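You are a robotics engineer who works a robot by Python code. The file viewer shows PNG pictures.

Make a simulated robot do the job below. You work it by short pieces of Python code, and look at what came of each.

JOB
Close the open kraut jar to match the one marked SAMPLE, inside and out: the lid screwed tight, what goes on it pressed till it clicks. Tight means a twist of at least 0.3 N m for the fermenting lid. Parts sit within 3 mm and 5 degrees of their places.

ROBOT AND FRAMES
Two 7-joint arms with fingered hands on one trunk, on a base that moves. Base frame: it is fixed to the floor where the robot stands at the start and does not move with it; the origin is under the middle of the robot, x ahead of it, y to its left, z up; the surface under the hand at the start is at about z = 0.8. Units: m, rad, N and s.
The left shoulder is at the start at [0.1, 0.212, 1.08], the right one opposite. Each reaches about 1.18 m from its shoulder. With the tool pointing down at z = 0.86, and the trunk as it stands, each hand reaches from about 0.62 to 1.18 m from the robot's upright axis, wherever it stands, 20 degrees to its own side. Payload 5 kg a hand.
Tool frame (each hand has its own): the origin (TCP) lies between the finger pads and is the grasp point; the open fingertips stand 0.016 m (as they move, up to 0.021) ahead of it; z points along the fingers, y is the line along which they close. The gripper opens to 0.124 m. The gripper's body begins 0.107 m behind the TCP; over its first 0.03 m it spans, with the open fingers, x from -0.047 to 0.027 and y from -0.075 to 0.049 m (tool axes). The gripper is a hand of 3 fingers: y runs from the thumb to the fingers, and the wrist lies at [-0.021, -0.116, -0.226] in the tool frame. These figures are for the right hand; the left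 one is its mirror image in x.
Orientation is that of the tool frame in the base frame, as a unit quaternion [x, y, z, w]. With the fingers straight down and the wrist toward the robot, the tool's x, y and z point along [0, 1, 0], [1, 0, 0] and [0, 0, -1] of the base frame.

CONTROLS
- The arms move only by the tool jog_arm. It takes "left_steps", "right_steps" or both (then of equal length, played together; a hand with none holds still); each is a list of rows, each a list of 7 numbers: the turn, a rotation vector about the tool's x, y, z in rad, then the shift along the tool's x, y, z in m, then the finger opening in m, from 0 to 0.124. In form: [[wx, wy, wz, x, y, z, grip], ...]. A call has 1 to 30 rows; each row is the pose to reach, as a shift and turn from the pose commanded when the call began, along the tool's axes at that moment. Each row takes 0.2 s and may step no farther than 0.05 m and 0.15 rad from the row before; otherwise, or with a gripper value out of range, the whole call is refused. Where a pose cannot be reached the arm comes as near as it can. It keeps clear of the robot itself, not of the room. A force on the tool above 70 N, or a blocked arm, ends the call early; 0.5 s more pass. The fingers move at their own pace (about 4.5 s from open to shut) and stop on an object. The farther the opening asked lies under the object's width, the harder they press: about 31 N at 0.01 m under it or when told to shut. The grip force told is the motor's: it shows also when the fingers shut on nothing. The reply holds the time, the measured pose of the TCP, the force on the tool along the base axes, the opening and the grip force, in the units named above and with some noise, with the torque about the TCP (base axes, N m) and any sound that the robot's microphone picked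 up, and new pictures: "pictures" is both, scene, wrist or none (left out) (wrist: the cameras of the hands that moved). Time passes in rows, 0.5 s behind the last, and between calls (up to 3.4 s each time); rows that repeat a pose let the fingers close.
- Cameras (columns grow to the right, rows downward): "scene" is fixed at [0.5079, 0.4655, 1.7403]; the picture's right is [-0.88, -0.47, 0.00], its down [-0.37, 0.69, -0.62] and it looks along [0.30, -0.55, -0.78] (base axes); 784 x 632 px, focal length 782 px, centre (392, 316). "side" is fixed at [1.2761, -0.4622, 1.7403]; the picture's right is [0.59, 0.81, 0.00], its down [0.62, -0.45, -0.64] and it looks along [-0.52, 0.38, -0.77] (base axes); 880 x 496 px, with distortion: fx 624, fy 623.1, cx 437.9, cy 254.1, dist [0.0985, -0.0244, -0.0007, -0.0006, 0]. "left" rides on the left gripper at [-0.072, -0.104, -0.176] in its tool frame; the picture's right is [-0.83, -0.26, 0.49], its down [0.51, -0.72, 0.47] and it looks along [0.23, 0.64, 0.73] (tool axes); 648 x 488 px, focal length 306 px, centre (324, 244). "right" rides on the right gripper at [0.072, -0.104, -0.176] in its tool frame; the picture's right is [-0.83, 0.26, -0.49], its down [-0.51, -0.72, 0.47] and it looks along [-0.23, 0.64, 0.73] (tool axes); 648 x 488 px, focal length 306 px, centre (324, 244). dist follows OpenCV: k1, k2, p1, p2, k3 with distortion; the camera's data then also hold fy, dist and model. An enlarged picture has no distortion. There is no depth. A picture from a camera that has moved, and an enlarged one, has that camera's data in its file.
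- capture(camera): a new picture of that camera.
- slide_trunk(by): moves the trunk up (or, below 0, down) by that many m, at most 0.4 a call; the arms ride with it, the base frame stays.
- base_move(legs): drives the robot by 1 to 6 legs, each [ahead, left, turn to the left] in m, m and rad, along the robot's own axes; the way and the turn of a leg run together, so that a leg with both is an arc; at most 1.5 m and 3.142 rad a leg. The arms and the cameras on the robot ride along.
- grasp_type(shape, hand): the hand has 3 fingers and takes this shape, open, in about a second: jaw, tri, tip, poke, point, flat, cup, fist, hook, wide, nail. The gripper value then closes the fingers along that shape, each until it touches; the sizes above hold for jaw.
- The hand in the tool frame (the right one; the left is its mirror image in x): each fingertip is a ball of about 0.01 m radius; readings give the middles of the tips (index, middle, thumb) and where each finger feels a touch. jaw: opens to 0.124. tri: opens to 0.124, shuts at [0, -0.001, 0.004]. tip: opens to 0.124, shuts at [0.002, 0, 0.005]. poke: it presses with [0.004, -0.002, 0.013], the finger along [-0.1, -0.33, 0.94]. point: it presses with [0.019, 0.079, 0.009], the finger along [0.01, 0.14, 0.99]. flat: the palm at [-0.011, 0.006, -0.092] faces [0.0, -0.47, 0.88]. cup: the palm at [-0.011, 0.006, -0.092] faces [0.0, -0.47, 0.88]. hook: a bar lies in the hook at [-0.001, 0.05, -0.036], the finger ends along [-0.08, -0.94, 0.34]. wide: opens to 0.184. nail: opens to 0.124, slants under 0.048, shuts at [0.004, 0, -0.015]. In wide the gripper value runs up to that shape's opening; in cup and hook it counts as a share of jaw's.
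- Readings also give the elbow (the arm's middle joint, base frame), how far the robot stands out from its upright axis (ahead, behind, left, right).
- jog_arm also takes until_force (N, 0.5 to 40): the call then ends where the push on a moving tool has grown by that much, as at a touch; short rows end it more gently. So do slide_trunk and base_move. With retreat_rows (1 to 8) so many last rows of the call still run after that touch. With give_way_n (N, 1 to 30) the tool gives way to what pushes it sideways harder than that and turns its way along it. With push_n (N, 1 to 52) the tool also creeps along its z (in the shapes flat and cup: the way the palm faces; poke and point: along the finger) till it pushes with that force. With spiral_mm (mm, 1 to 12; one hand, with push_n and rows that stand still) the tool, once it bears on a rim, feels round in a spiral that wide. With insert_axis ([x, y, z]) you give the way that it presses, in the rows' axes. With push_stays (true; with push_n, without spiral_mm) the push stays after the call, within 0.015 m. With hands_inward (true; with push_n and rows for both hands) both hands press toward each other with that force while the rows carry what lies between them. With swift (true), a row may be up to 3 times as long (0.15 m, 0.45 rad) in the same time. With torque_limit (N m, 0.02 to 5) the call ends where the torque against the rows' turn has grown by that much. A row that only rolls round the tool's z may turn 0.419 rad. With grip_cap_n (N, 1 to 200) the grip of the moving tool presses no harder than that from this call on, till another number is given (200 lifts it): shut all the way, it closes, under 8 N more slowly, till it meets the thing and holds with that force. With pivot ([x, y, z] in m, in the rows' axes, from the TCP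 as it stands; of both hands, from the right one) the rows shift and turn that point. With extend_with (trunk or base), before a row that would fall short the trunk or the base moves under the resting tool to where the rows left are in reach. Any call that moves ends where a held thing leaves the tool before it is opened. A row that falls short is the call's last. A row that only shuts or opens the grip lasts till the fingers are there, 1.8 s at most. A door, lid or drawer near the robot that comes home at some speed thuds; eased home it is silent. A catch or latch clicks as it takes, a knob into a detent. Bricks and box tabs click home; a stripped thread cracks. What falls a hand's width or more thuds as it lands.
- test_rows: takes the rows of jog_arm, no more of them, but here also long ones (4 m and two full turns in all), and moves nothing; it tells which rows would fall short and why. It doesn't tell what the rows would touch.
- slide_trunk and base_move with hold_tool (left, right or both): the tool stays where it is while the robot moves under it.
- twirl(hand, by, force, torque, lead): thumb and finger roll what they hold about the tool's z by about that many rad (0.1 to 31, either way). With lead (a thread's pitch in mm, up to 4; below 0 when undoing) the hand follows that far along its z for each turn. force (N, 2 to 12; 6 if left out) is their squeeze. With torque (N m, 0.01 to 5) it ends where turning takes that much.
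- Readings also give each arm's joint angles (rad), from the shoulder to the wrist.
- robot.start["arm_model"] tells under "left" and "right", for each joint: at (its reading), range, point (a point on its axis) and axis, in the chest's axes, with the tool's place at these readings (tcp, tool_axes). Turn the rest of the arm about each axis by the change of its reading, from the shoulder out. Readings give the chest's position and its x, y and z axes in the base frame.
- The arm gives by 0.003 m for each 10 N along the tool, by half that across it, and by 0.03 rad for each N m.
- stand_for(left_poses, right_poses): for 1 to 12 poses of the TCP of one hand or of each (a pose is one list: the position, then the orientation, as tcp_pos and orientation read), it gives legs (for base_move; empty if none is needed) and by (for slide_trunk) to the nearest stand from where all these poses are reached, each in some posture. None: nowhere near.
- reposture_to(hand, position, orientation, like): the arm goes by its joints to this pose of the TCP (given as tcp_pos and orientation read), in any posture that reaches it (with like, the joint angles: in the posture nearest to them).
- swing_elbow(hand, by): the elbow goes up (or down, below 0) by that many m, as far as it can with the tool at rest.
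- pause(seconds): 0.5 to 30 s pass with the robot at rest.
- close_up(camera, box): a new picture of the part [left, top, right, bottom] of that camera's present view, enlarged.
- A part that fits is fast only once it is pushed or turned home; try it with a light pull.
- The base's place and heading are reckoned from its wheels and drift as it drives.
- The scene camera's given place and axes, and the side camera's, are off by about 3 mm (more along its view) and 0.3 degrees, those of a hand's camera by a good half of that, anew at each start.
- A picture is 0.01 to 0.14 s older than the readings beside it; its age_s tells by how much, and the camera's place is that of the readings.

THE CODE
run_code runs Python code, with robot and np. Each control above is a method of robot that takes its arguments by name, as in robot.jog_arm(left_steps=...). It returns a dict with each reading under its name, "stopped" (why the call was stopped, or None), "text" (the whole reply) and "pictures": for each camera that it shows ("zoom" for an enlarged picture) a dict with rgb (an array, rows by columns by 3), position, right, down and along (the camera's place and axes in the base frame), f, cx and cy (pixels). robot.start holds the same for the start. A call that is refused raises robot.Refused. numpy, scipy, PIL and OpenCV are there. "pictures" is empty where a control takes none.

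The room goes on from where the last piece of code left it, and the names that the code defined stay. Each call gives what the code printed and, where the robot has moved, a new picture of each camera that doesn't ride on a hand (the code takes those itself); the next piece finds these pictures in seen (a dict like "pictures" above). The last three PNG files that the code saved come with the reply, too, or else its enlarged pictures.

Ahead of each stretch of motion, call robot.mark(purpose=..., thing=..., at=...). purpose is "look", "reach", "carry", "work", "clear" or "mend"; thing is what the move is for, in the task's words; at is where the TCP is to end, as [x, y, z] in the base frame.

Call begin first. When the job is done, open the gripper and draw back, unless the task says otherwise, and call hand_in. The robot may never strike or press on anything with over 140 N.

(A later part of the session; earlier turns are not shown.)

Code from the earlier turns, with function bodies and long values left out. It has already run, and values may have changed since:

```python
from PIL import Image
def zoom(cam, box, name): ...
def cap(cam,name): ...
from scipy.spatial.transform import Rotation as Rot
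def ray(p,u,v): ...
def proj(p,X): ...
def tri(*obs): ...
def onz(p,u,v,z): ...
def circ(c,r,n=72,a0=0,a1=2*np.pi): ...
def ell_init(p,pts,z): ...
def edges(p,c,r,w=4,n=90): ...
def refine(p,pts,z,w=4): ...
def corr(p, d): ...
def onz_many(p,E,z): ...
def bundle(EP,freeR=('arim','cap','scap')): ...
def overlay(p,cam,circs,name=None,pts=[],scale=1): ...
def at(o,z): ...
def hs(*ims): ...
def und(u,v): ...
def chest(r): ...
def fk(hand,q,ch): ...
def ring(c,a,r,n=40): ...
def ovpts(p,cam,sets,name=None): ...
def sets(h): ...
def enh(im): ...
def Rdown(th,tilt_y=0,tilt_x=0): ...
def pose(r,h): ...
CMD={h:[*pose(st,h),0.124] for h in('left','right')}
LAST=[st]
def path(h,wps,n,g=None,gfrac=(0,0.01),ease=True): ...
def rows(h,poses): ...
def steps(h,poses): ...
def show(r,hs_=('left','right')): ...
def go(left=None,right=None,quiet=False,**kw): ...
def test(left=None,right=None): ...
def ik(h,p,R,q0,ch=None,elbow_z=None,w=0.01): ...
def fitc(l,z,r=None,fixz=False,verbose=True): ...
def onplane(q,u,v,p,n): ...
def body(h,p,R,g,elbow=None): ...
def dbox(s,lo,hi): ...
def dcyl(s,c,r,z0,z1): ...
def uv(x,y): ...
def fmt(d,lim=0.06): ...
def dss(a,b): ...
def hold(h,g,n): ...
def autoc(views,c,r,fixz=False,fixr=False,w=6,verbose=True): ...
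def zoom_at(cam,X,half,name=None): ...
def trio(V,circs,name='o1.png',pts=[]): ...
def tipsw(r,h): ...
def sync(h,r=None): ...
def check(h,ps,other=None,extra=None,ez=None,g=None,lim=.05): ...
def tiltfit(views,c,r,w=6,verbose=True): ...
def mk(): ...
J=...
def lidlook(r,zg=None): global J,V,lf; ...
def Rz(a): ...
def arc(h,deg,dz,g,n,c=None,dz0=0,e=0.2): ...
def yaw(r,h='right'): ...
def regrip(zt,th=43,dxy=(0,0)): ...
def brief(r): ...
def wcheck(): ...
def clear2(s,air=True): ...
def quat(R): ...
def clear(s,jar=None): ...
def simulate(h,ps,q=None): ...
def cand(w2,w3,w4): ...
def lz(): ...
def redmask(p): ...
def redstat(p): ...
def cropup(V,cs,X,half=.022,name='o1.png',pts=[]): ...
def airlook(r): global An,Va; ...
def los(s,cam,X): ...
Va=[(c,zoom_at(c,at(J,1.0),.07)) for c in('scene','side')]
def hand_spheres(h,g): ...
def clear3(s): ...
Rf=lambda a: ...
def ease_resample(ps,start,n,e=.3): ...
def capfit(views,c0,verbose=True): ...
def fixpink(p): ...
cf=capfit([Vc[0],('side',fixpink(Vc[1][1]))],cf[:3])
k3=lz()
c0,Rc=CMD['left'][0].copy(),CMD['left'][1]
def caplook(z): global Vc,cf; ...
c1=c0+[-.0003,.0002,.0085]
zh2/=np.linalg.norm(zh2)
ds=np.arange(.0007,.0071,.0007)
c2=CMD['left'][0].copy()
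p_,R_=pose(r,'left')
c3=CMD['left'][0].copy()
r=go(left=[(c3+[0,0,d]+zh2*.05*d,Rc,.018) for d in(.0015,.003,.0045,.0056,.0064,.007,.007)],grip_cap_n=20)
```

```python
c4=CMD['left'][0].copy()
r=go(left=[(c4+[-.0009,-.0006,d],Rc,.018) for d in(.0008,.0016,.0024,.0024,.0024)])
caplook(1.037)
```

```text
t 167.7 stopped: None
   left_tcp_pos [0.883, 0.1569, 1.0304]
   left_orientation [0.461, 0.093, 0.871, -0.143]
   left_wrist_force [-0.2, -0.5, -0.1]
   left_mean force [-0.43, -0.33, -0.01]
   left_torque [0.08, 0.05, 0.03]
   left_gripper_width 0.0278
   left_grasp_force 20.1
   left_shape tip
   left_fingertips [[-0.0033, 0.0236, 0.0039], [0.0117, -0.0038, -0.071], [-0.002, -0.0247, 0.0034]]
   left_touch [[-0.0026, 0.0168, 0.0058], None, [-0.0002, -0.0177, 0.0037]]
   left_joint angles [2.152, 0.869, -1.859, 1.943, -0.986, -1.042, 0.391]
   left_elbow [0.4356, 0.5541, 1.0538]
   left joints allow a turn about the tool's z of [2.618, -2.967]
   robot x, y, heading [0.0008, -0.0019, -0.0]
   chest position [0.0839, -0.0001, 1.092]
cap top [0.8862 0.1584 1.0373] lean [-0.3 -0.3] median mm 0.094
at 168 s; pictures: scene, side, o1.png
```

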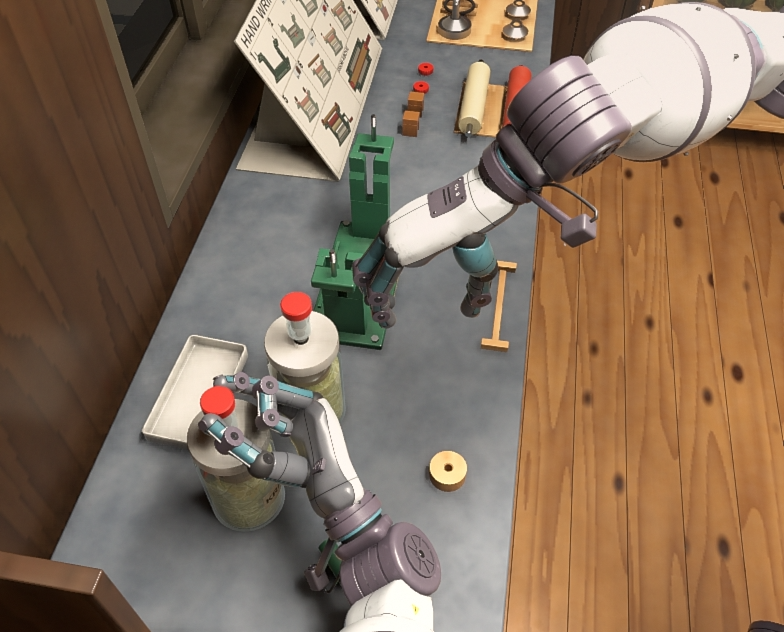

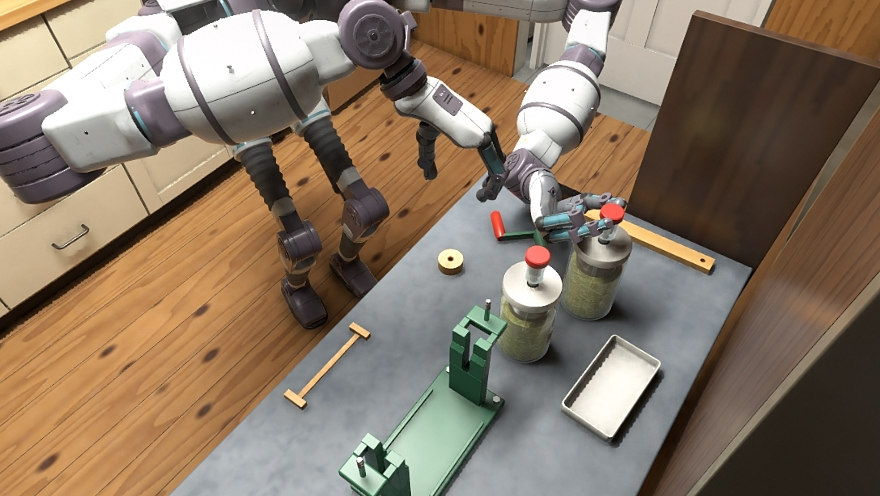

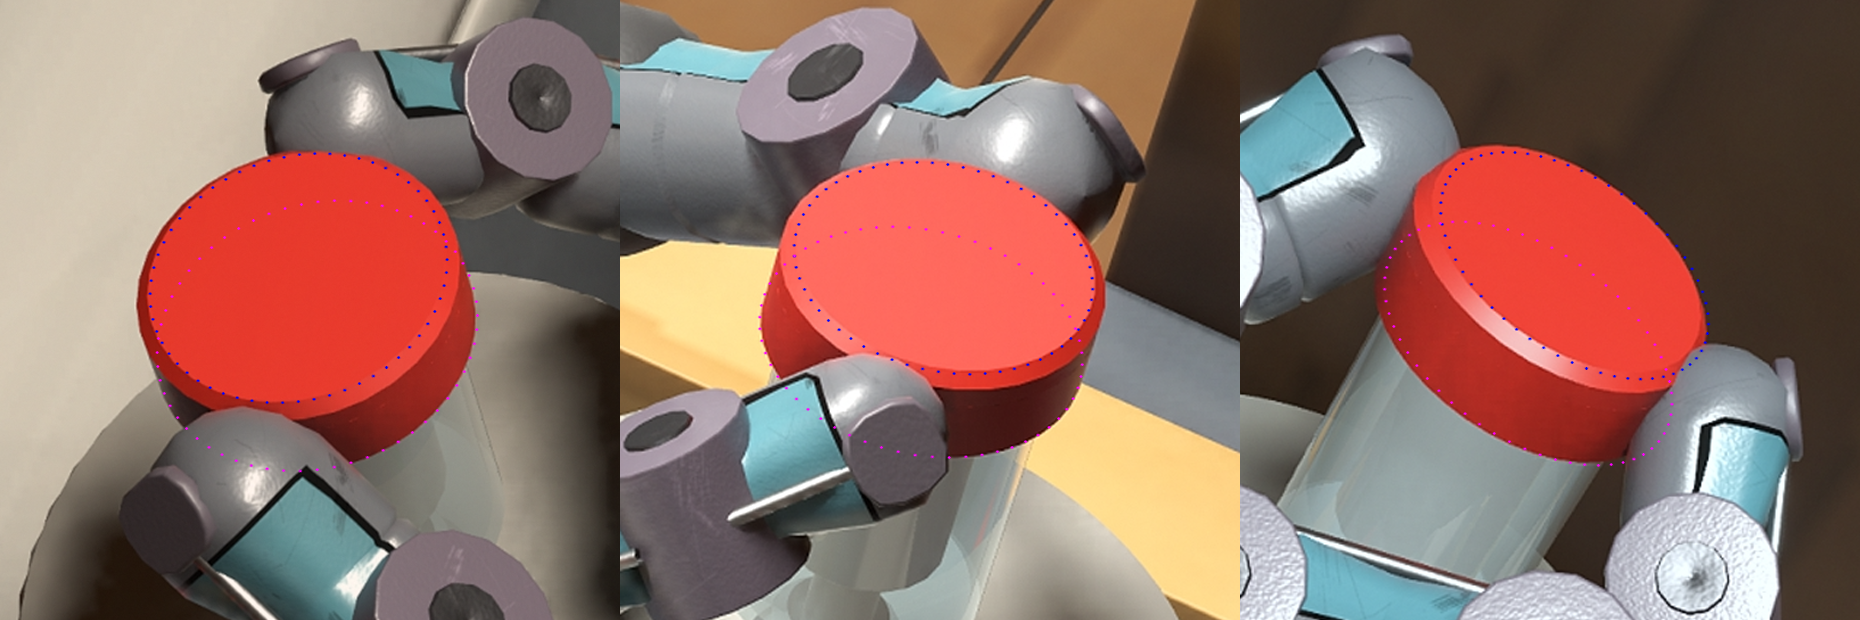

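```python
c5=CMD['left'][0].copy()
r=go(left=[(c5+[0,0,d],Rc,.018) for d in(.0007,.0014,.0021,.0026,.0026,.0026)],until_force=3.5)
caplook(1.037)
```

```text
t 169.1 stopped: None
   left_tcp_pos [0.882, 0.1573, 1.0327]
   left_orientation [0.461, 0.093, 0.871, -0.143]
   left_wrist_force [-0.4, 1.0, 0.7]
   left_mean force [-0.6, 0.81, -0.56]
   left_torque [0.08, 0.05, 0.02]
   left_gripper_width 0.0279
   left_grasp_force 19.9
   left_shape tip
   left_fingertips [[-0.0033, 0.0236, 0.0039], [0.0117, -0.0038, -0.071], [-0.0021, -0.0257, 0.0041]]
   left_touch [[-0.0019, 0.0175, 0.0059], None, [-0.0025, -0.0175, 0.0046]]
   left_joint angles [2.154, 0.871, -1.855, 1.944, -0.983, -1.038, 0.391]
   left_elbow [0.4361, 0.5552, 1.0546]
   left joints allow a turn about the tool's z of [2.618, -2.967]
   robot x, y, heading [0.0008, -0.0019, -0.0]
   chest position [0.0838, -0.0, 1.092]
   heard pop
cap top [0.8865 0.1598 1.0402] lean [-0.3  0.9] median mm 0.099
at 169 s; pictures: scene, side, o1.png
```

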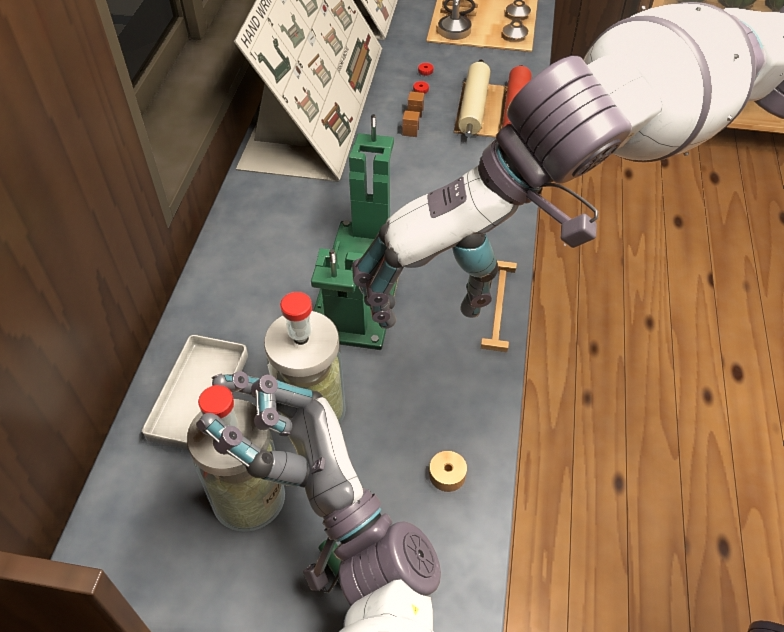

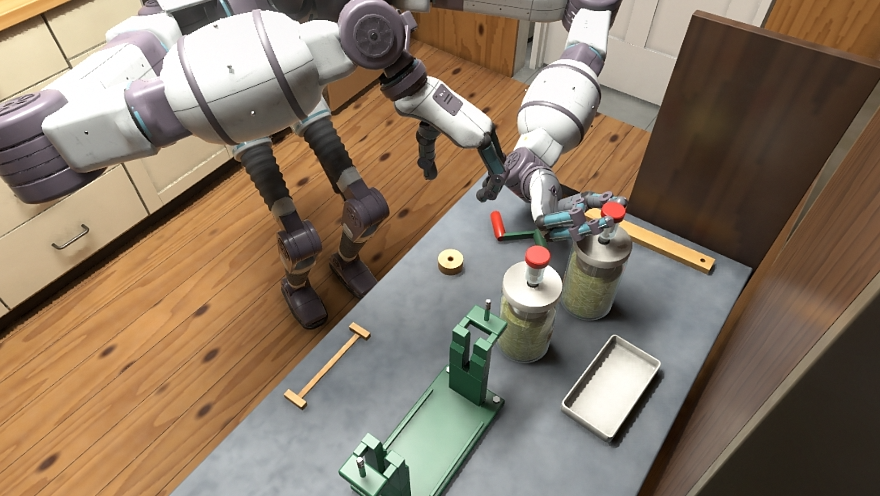

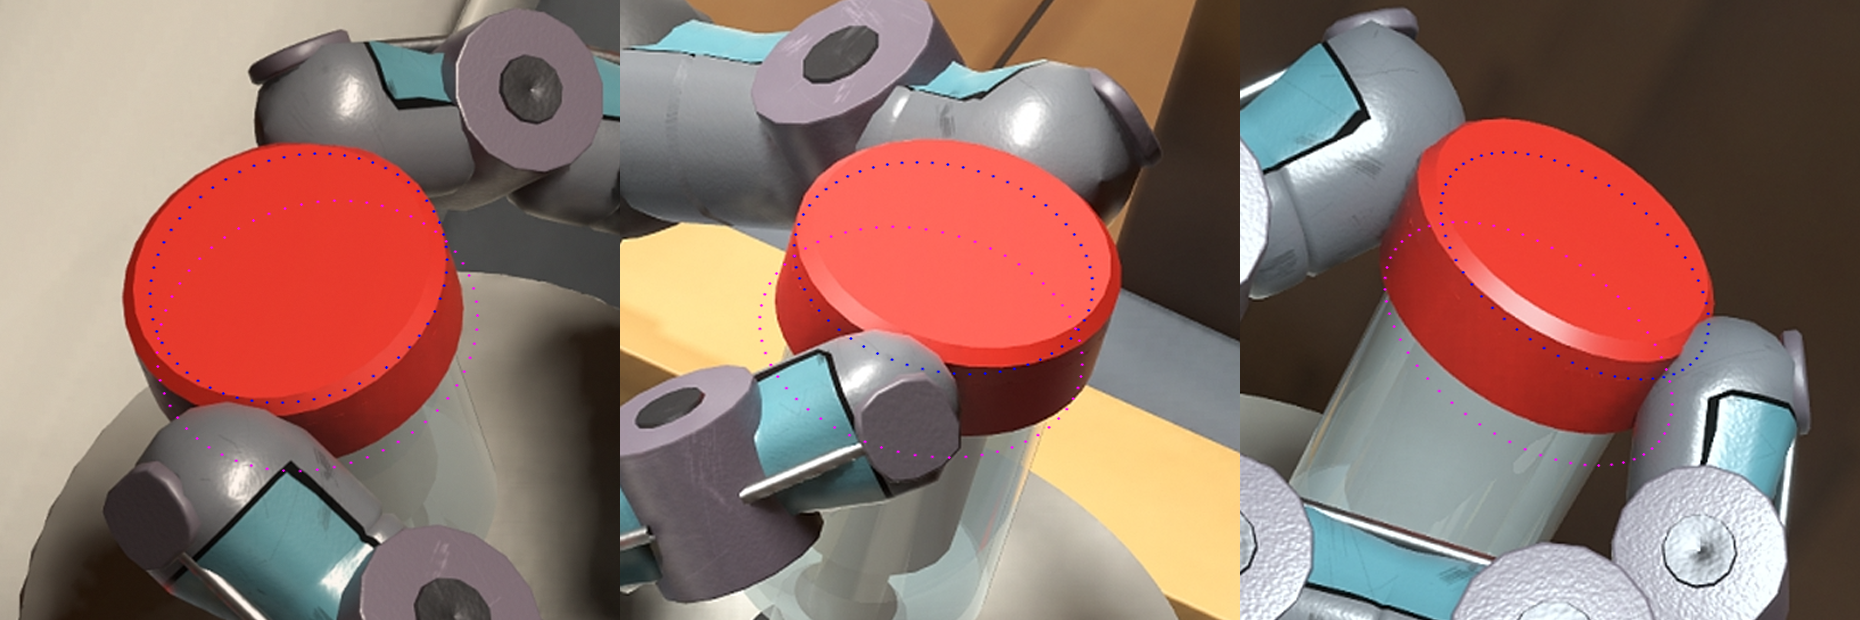

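```python
def full(name='o1.png'):
    global Va
    Va=[(c,zoom_at(c,at(J,1.0),.06)) for c in('scene','side','right')]
    cropup(Va,[(at(J,1.025),.018),(at(J,.9707),.0072),(at(J,.9677),.0451),(at(J,.9845),.015)],at(J,1.0),half=.05,name=name)
full(); lf=tiltfit(Va[:2],at(J,.9677),.0451,w=6)
k4=zoom_at('left',at(J,.965),.035); Image.fromarray(hs(enh(k4['rgb']),enh(k3['rgb']))).save('o2.png')
```

```text
scene [0.8863 0.1582 0.9677] 0.045 55
side [0.8861 0.1585 0.9677] 0.0451 58
centre [0.8862 0.1583 0.9679] lean deg [ 0.1 -0. ] rms 8e-05
at 169 s; pictures: o1.png, o2.png
```

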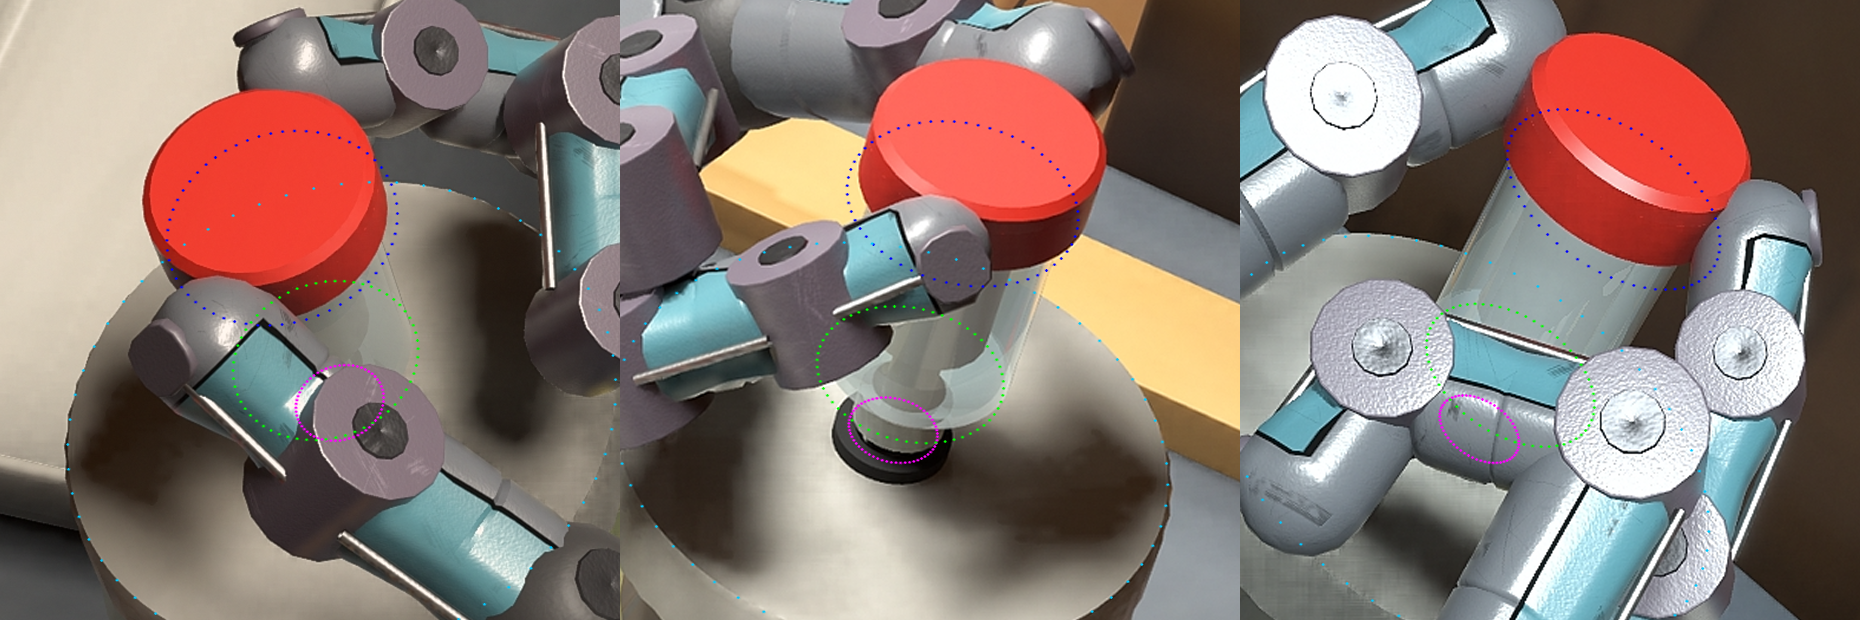

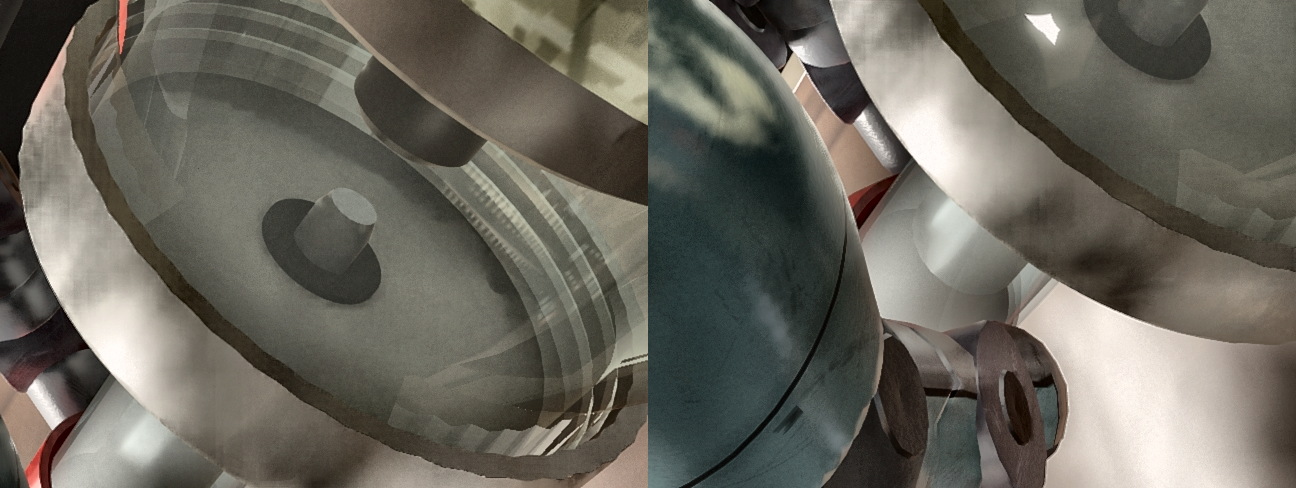

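```python
c6=CMD['left'][0].copy()
robot.mark(purpose='mend',thing='airlock that goes on the lid',at=(pose(LAST[0],'left')[0]+[0,0,.019]).tolist())
r=go(left=[(c6+[-.0002,-.0006,d],Rc,.018) for d in(.002,.0055,.0095,.0135,.017,.019)])
caplook(1.059)
Rcap=Rot.from_rotvec([-cf[4],cf[3],0]); n=Rcap.apply([0,0,1.]); tipg=cf[:3]-.0855*n; print('tip',tipg)
Vt=[(c,zoom_at(c,at(J,.98),.03)) for c in('scene','side','right')]
cropup(Vt,[(tipg,.0033),(tipg+.004*n,.0047),(tipg+.019*n,.0072),(at(J,.9705),.0095)],at(J,.98),name='o2.png')
```

```text
t 170.7 stopped: None
   left_tcp_pos [0.8816, 0.1561, 1.0519]
   left_orientation [0.461, 0.094, 0.871, -0.143]
   left_wrist_force [-0.2, 0.3, 0.4]
   left_torque [-0.01, 0.0, 0.0]
   left_gripper_width 0.0279
   left_grasp_force 19.7
   left_shape tip
   left_fingertips [[-0.0033, 0.0236, 0.0039], [0.0117, -0.0038, -0.071], [-0.0021, -0.0257, 0.0041]]
   left_touch [[-0.0027, 0.0164, 0.0055], None, [-0.0003, -0.0175, 0.0042]]
   left_joint angles [2.171, 0.878, -1.834, 1.958, -0.951, -1.019, 0.37]
   left_elbow [0.4329, 0.5586, 1.0564]
   left joints allow a turn about the tool's z of [2.618, -2.967]
   robot x, y, heading [0.0008, -0.0019, -0.0]
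   chest position [0.0839, -0.0001, 1.092]
cap top [0.8865 0.1582 1.0603] lean [-0.   1.5] median mm 0.118
tip [0.8865 0.156  0.9748]
at 171 s; pictures: scene, side, o1.png, o2.png
```

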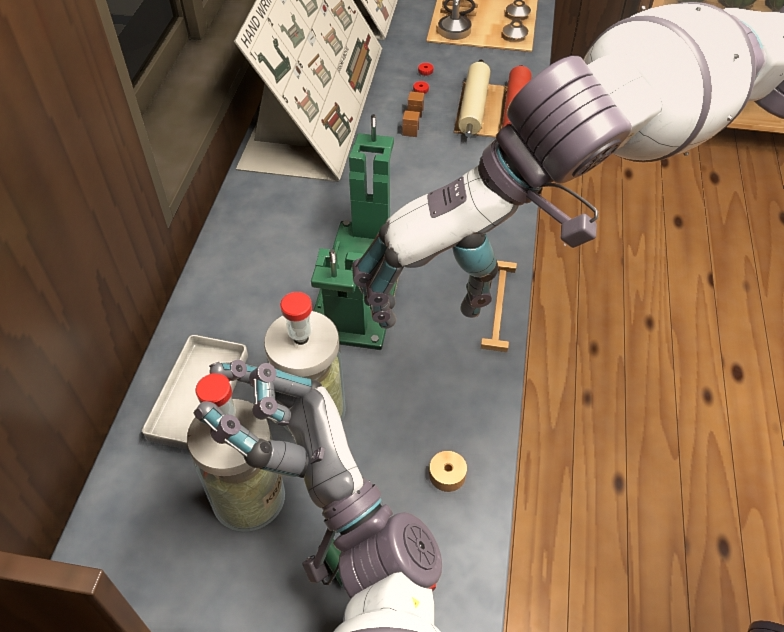

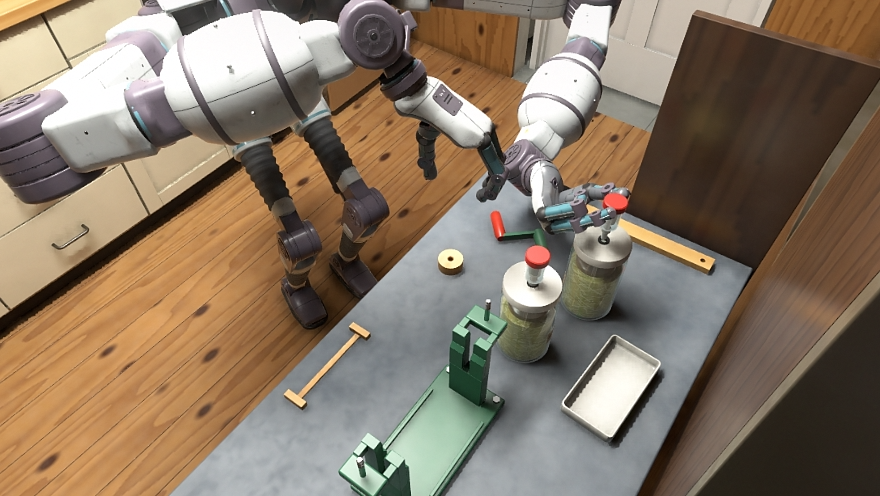

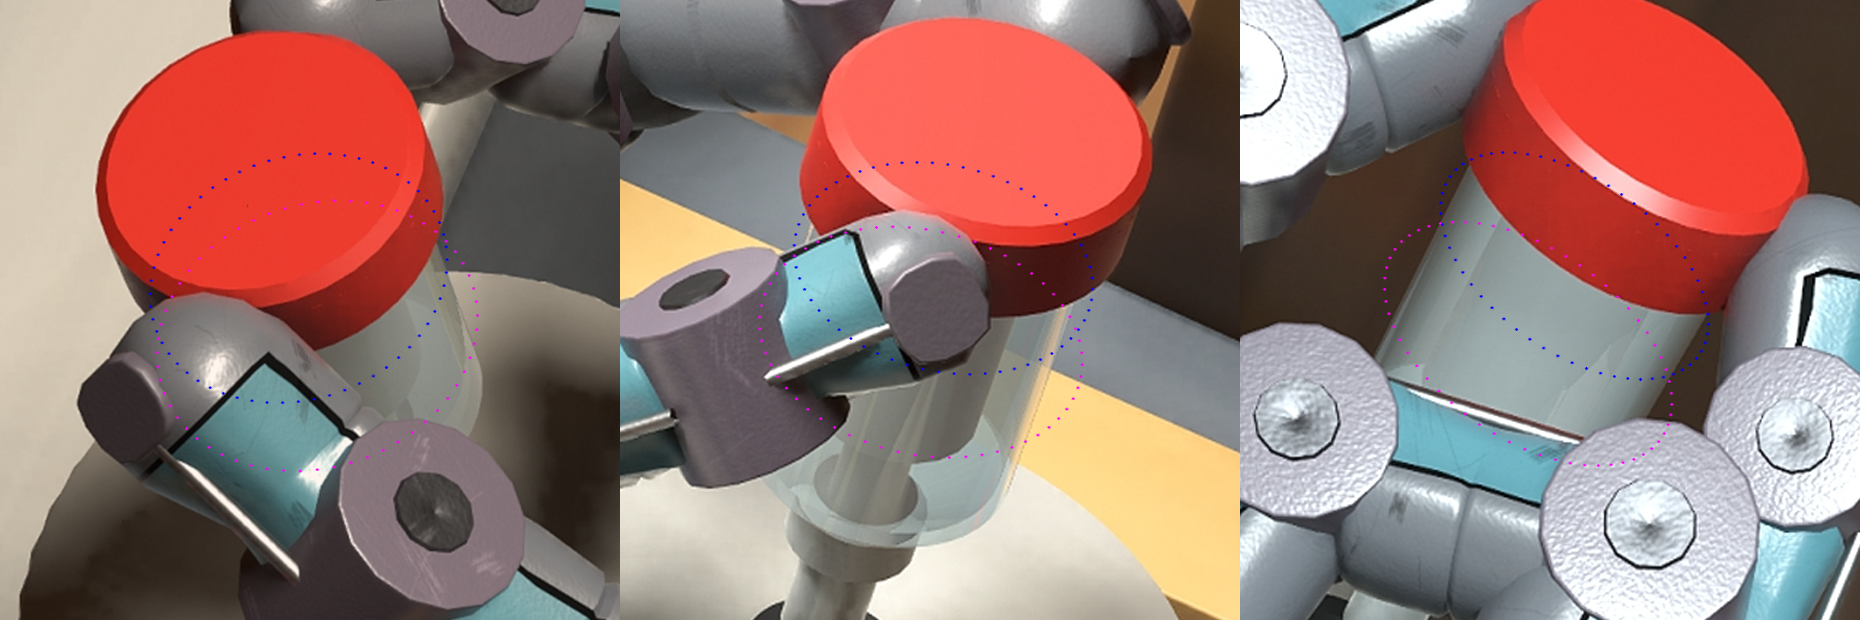

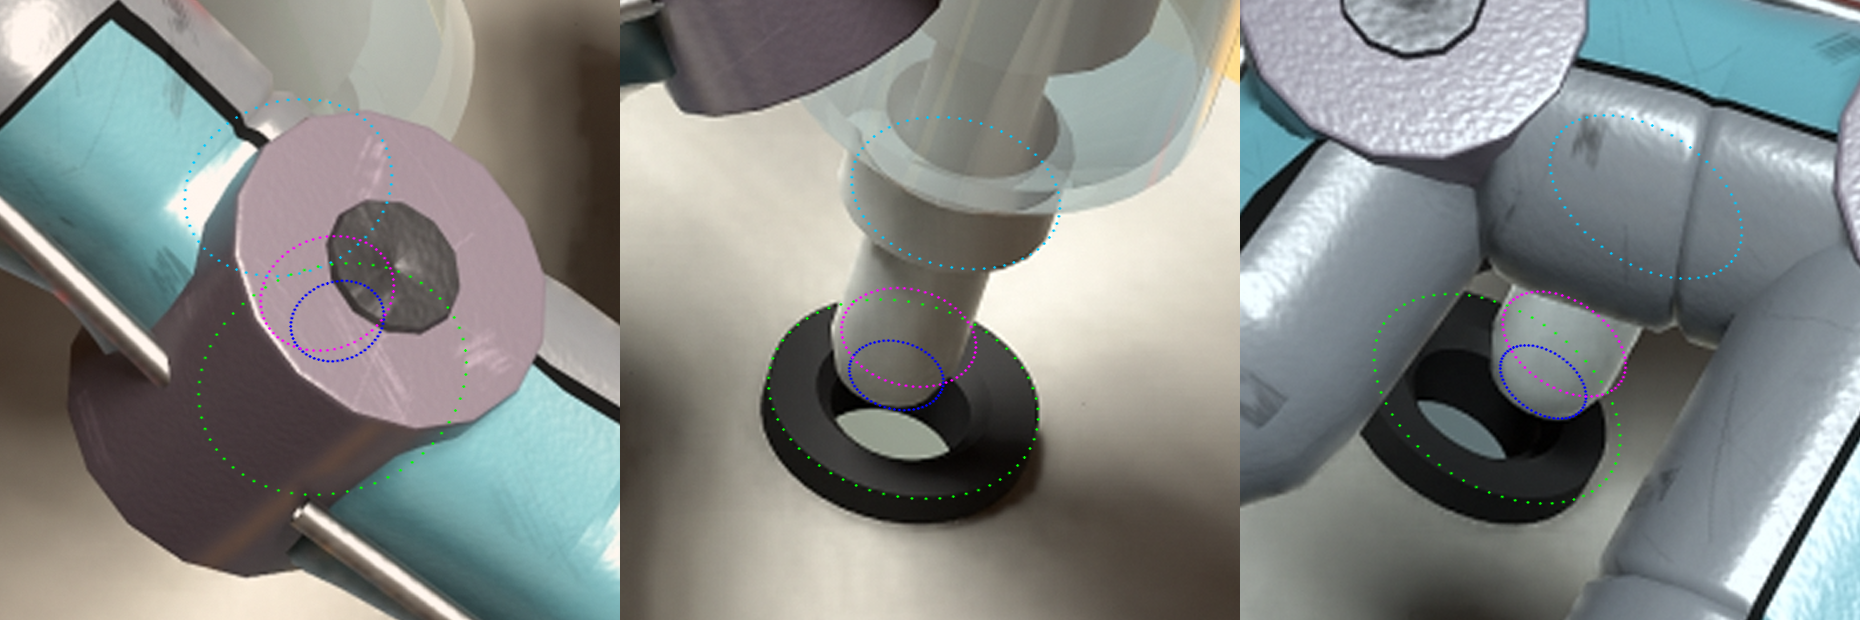

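```python
n=cf[:3]-np.array([.8867,.1552,.9748]); n/=np.linalg.norm(n); dR=Rot.from_rotvec(np.cross(n,[0,0,1.])).as_matrix()
sync('left'); c7,Rc=CMD['left'][0].copy(),CMD['left'][1]
c8=cf[:3]+dR@(c7-cf[:3])+at(lf[:2]-cf[:2],-.003); Rc=dR@Rc
r=go(left=path('left',[(c8,Rc)],3),quiet=True); brief(r)
caplook(1.057); tipg=at(lf,cf[2]-.0855); n=np.array([0,0,1.])
Vt=[(c,zoom_at(c,at(J,.98),.03)) for c in('side','right','left')]
cropup(Vt,[(tipg,.0033),(tipg+.004*n,.0047),(tipg+.019*n,.0072),(at(J,.9705),.0095)],at(J,.975),name='o2.png')
```

```text
t 171.5 None yaw 30.0 []
   right [0.7274, -0.0252, 1.0861] F [0.5, 0.0, -0.2] T [0.01, -0.02, 0.03] w 0.0693 0.1 elbow [0.4672, -0.4964, 1.1992]
   left [0.8809, 0.157, 1.0496] F [0.0, 0.0, -1.1] T [0.0, -0.01, 0.0] w 0.0279 20.3 elbow [0.4286, 0.5604, 1.0604]
cap top [0.8858 0.159  1.0568] lean [ 0.1 -0.2] median mm 0.1
at 172 s; pictures: scene, side, o1.png, o2.png
```

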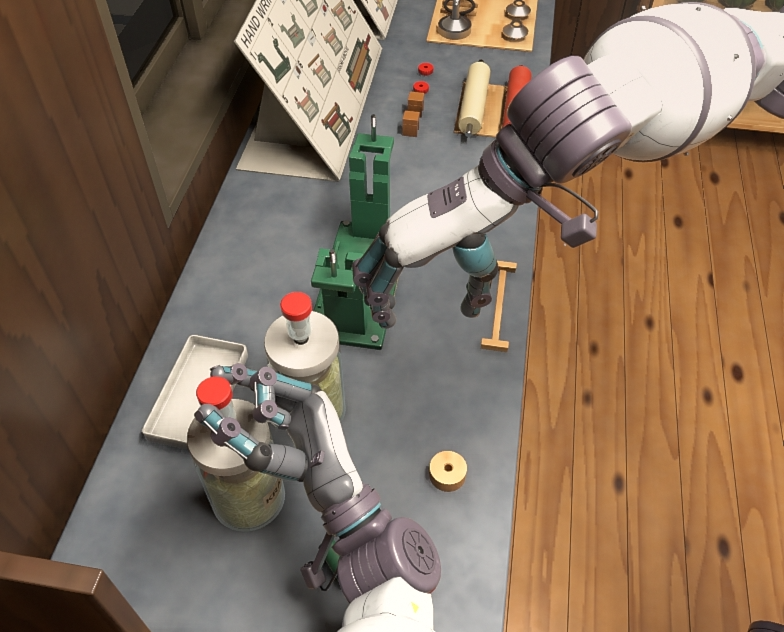

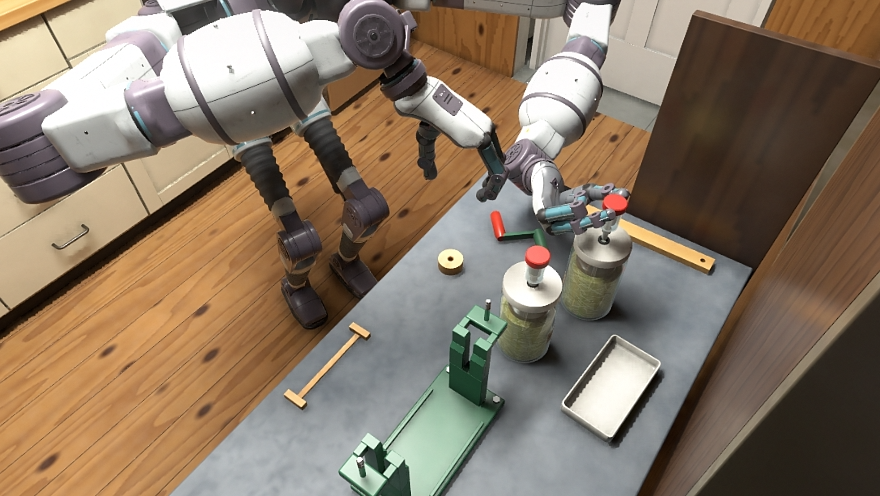

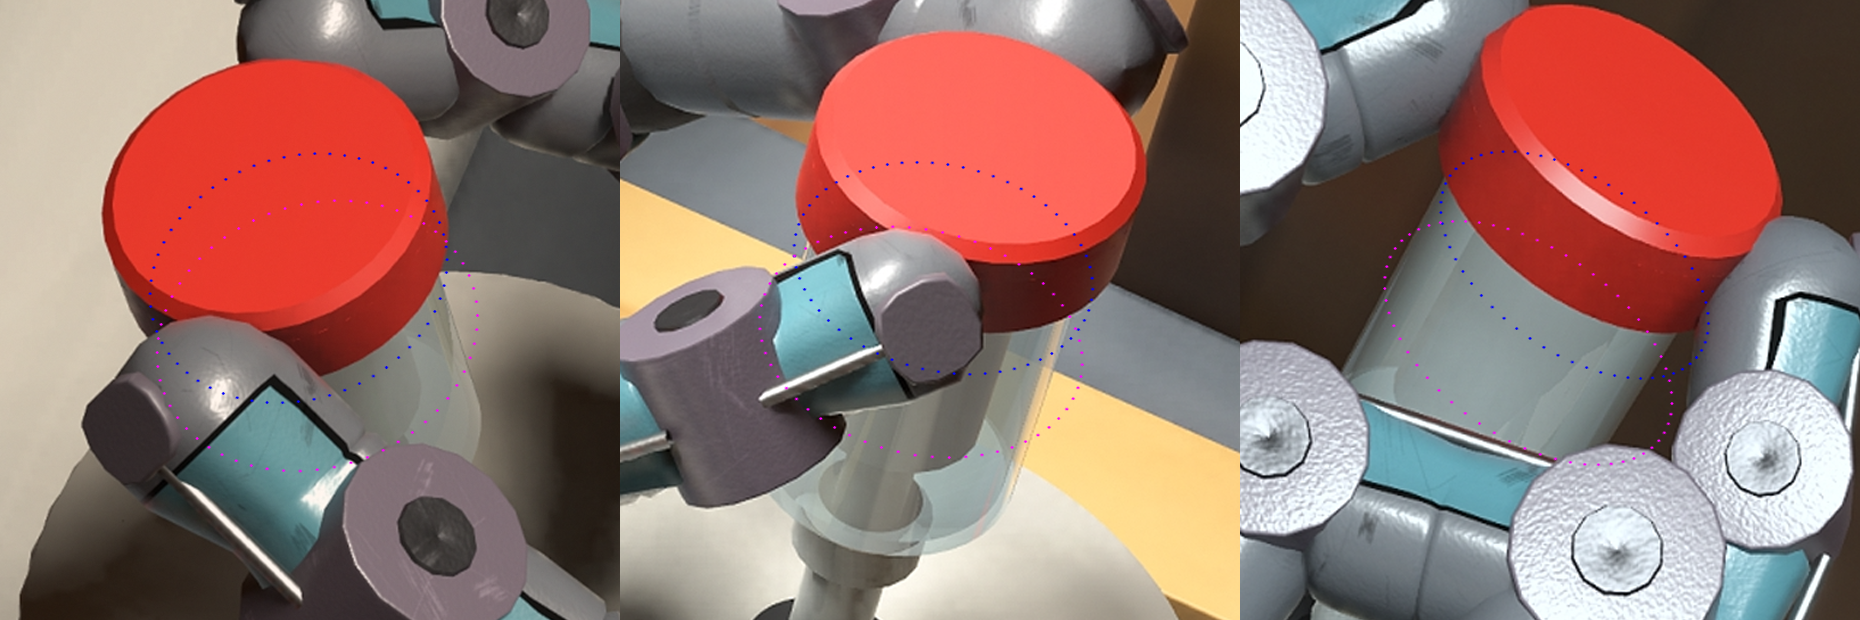

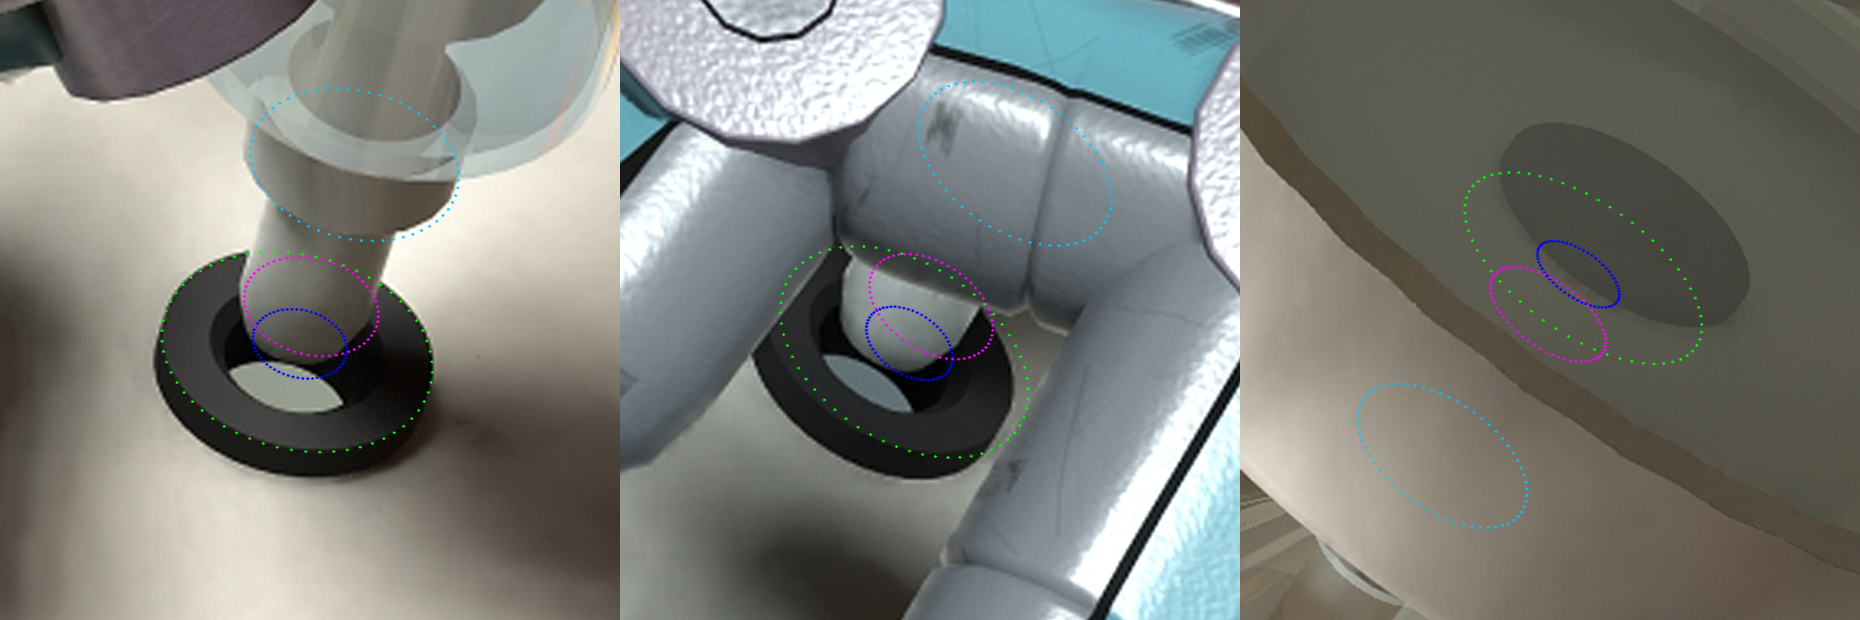

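```python
c9=CMD['left'][0].copy()
robot.mark(purpose='work',thing='airlock that goes on the lid',at=(c9-[0,0,.021]).tolist())
ds=list(np.arange(.002,.0181,.002))+list(np.arange(.019,.0285,.001))
r=go(left=[(c9+[.0004,-.0005,-d],Rc,.018) for d in ds],until_force=9,grip_cap_n=25)
p_,R_=pose(r,'left'); print([None if t is None else (p_+R_@np.array(t)-at(J,1.031)).round(4) for t in r.get('left_touch',[])])
caplook(1.038); full('o2.png')
```

```text
t 175.8 stopped: stopped in row 19 (left hand): the force on the tool changed by as much as was asked; the commanded pose now lies on the row's line, as far along as the tool got
   left_tcp_pos [0.8829, 0.1552, 1.0294]
   left_orientation [0.455, 0.082, 0.874, -0.151]
   left_wrist_force [1.1, -0.3, 2.9]
   left_torque [0.01, -0.01, -0.01]
   left_gripper_width 0.0274
   left_grasp_force 24.7
   left_shape tip
   left_fingertips [[-0.0033, 0.0236, 0.0039], [0.0117, -0.0038, -0.071], [-0.0013, -0.026, 0.004]]
   left_touch [[-0.0028, 0.0164, 0.005], None, [-0.0005, -0.0178, 0.0041]]
   left_joint angles [2.149, 0.873, -1.855, 1.939, -1.0, -1.026, 0.377]
   left_elbow [0.4328, 0.5548, 1.0524]
   left joints allow a turn about the tool's z of [2.618, -2.967]
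   robot x, y, heading [0.0008, -0.0019, -0.0]
   chest position [0.0841, -0.0001, 1.0913]
   heard snap
   stopped in row 19 (left hand) the force on the tool changed by as much as was asked; the commanded pose now lies on the row's line, as far along as the tool got
[array([ 0.0077, -0.0166, -0.0009]), None, array([-0.0059,  0.0149,  0.0002])]
cap top [0.8861 0.1582 1.0373] lean [-0.2 -0.7] median mm 0.097
at 176 s; pictures: scene, side, o1.png, o2.png
```

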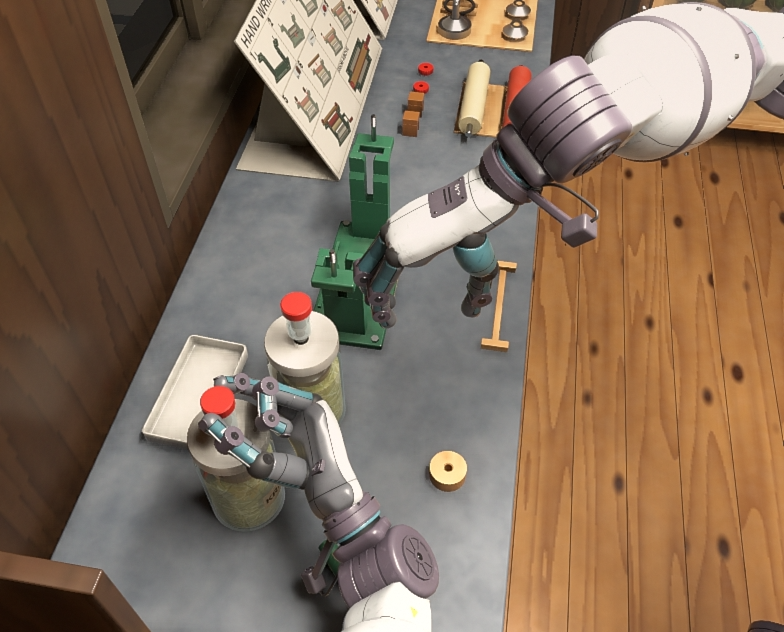

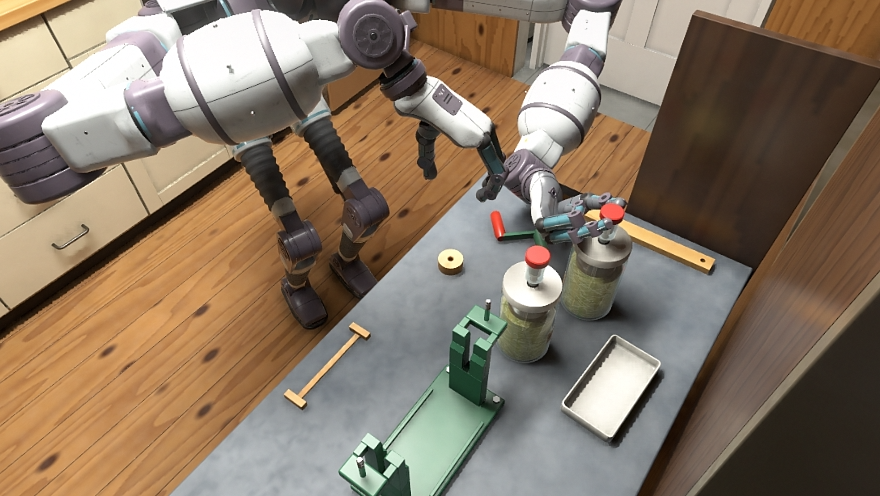

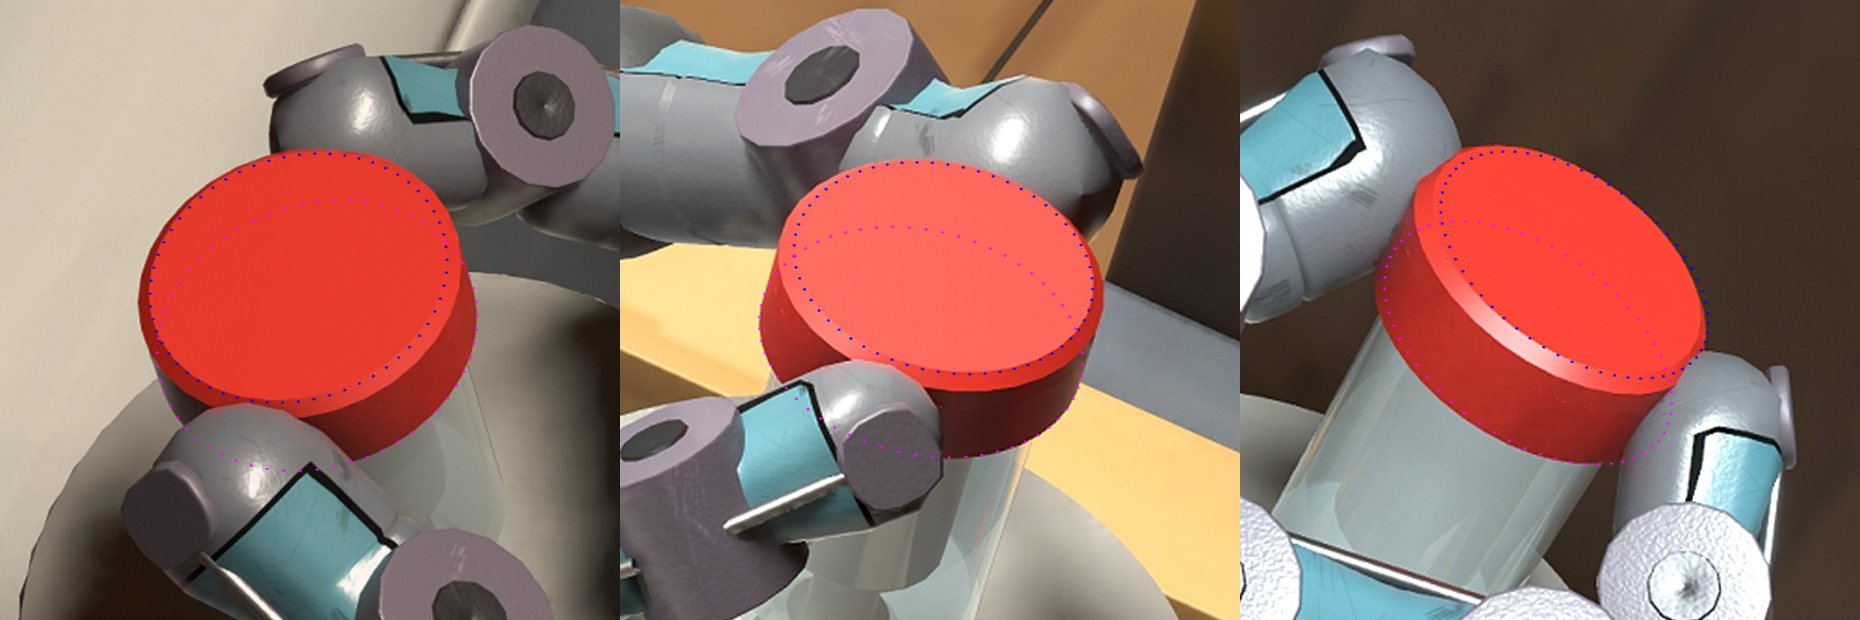

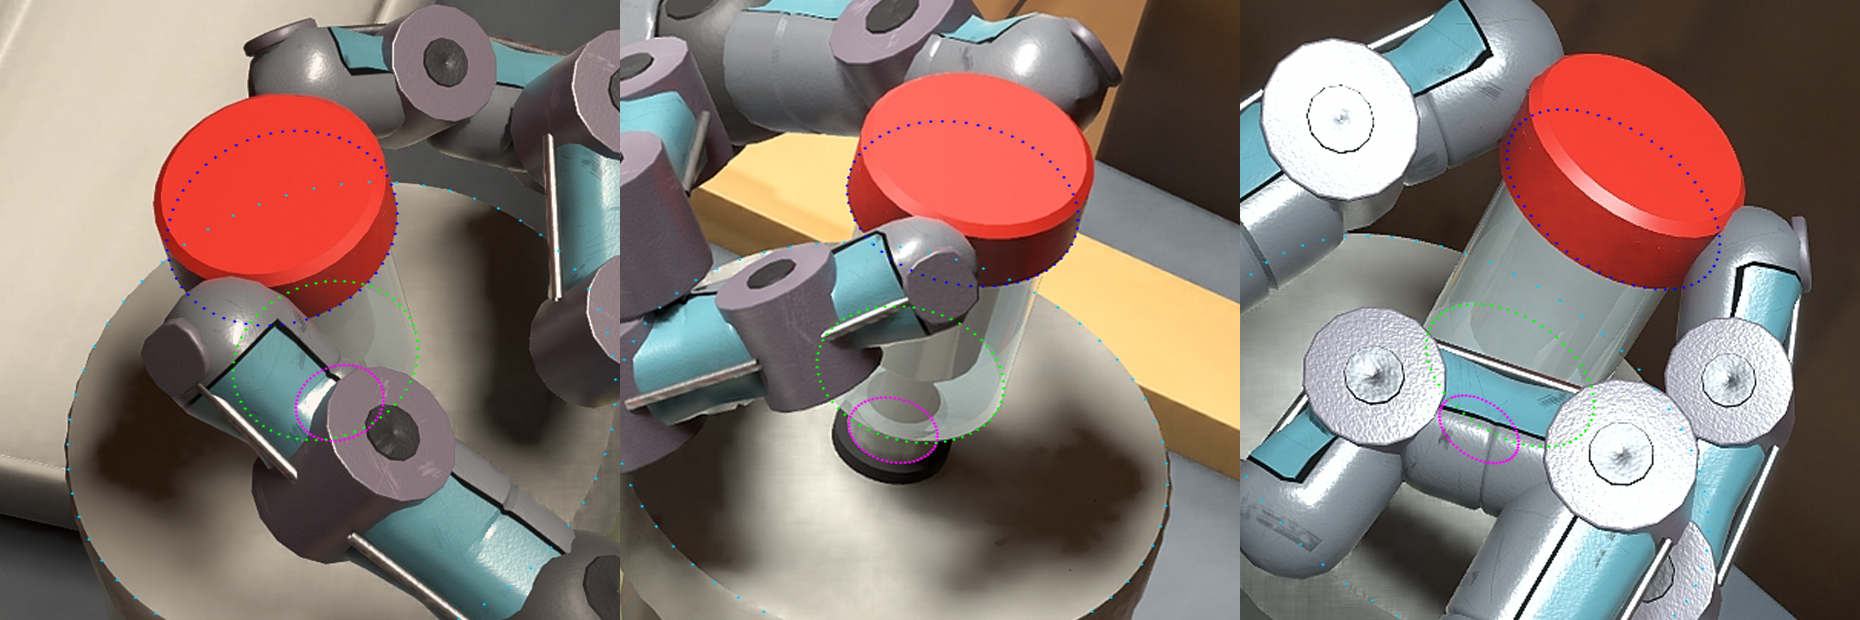

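```python
Rc=CMD['left'][1]
for step,dx in((.0018,.0002),(.0008,0),(.0007,0),(.0007,0)):
    c=CMD['left'][0]+[dx,0,step]
    r=go(left=[(c,Rc,.018)]*4,quiet=True)
    print(r['time_s'],r['left_tcp_pos'],r['left_wrist_force'],r.get('left_mean force'),r['left_torque'],r.get('heard'),r['stopped'])
    if r.get('heard') or r['stopped'] or r['left_mean force'][2]<-1.2: break
caplook(1.038)
```

```text
176.7 [0.8828, 0.1552, 1.0299] [-0.8, -0.1, -1.2] [-0.41, -0.07, -0.02] [0.01, 0.0, 0.01] None None
177.6 [0.8814, 0.1562, 1.0303] [0.0, -0.2, -2.4] [-0.63, -0.22, -2.31] [-0.03, 0.02, 0.03] None None
cap top [0.8862 0.1582 1.0373] lean [-0.1 -0.7] median mm 0.091
at 178 s; pictures: scene, side, o1.png
```

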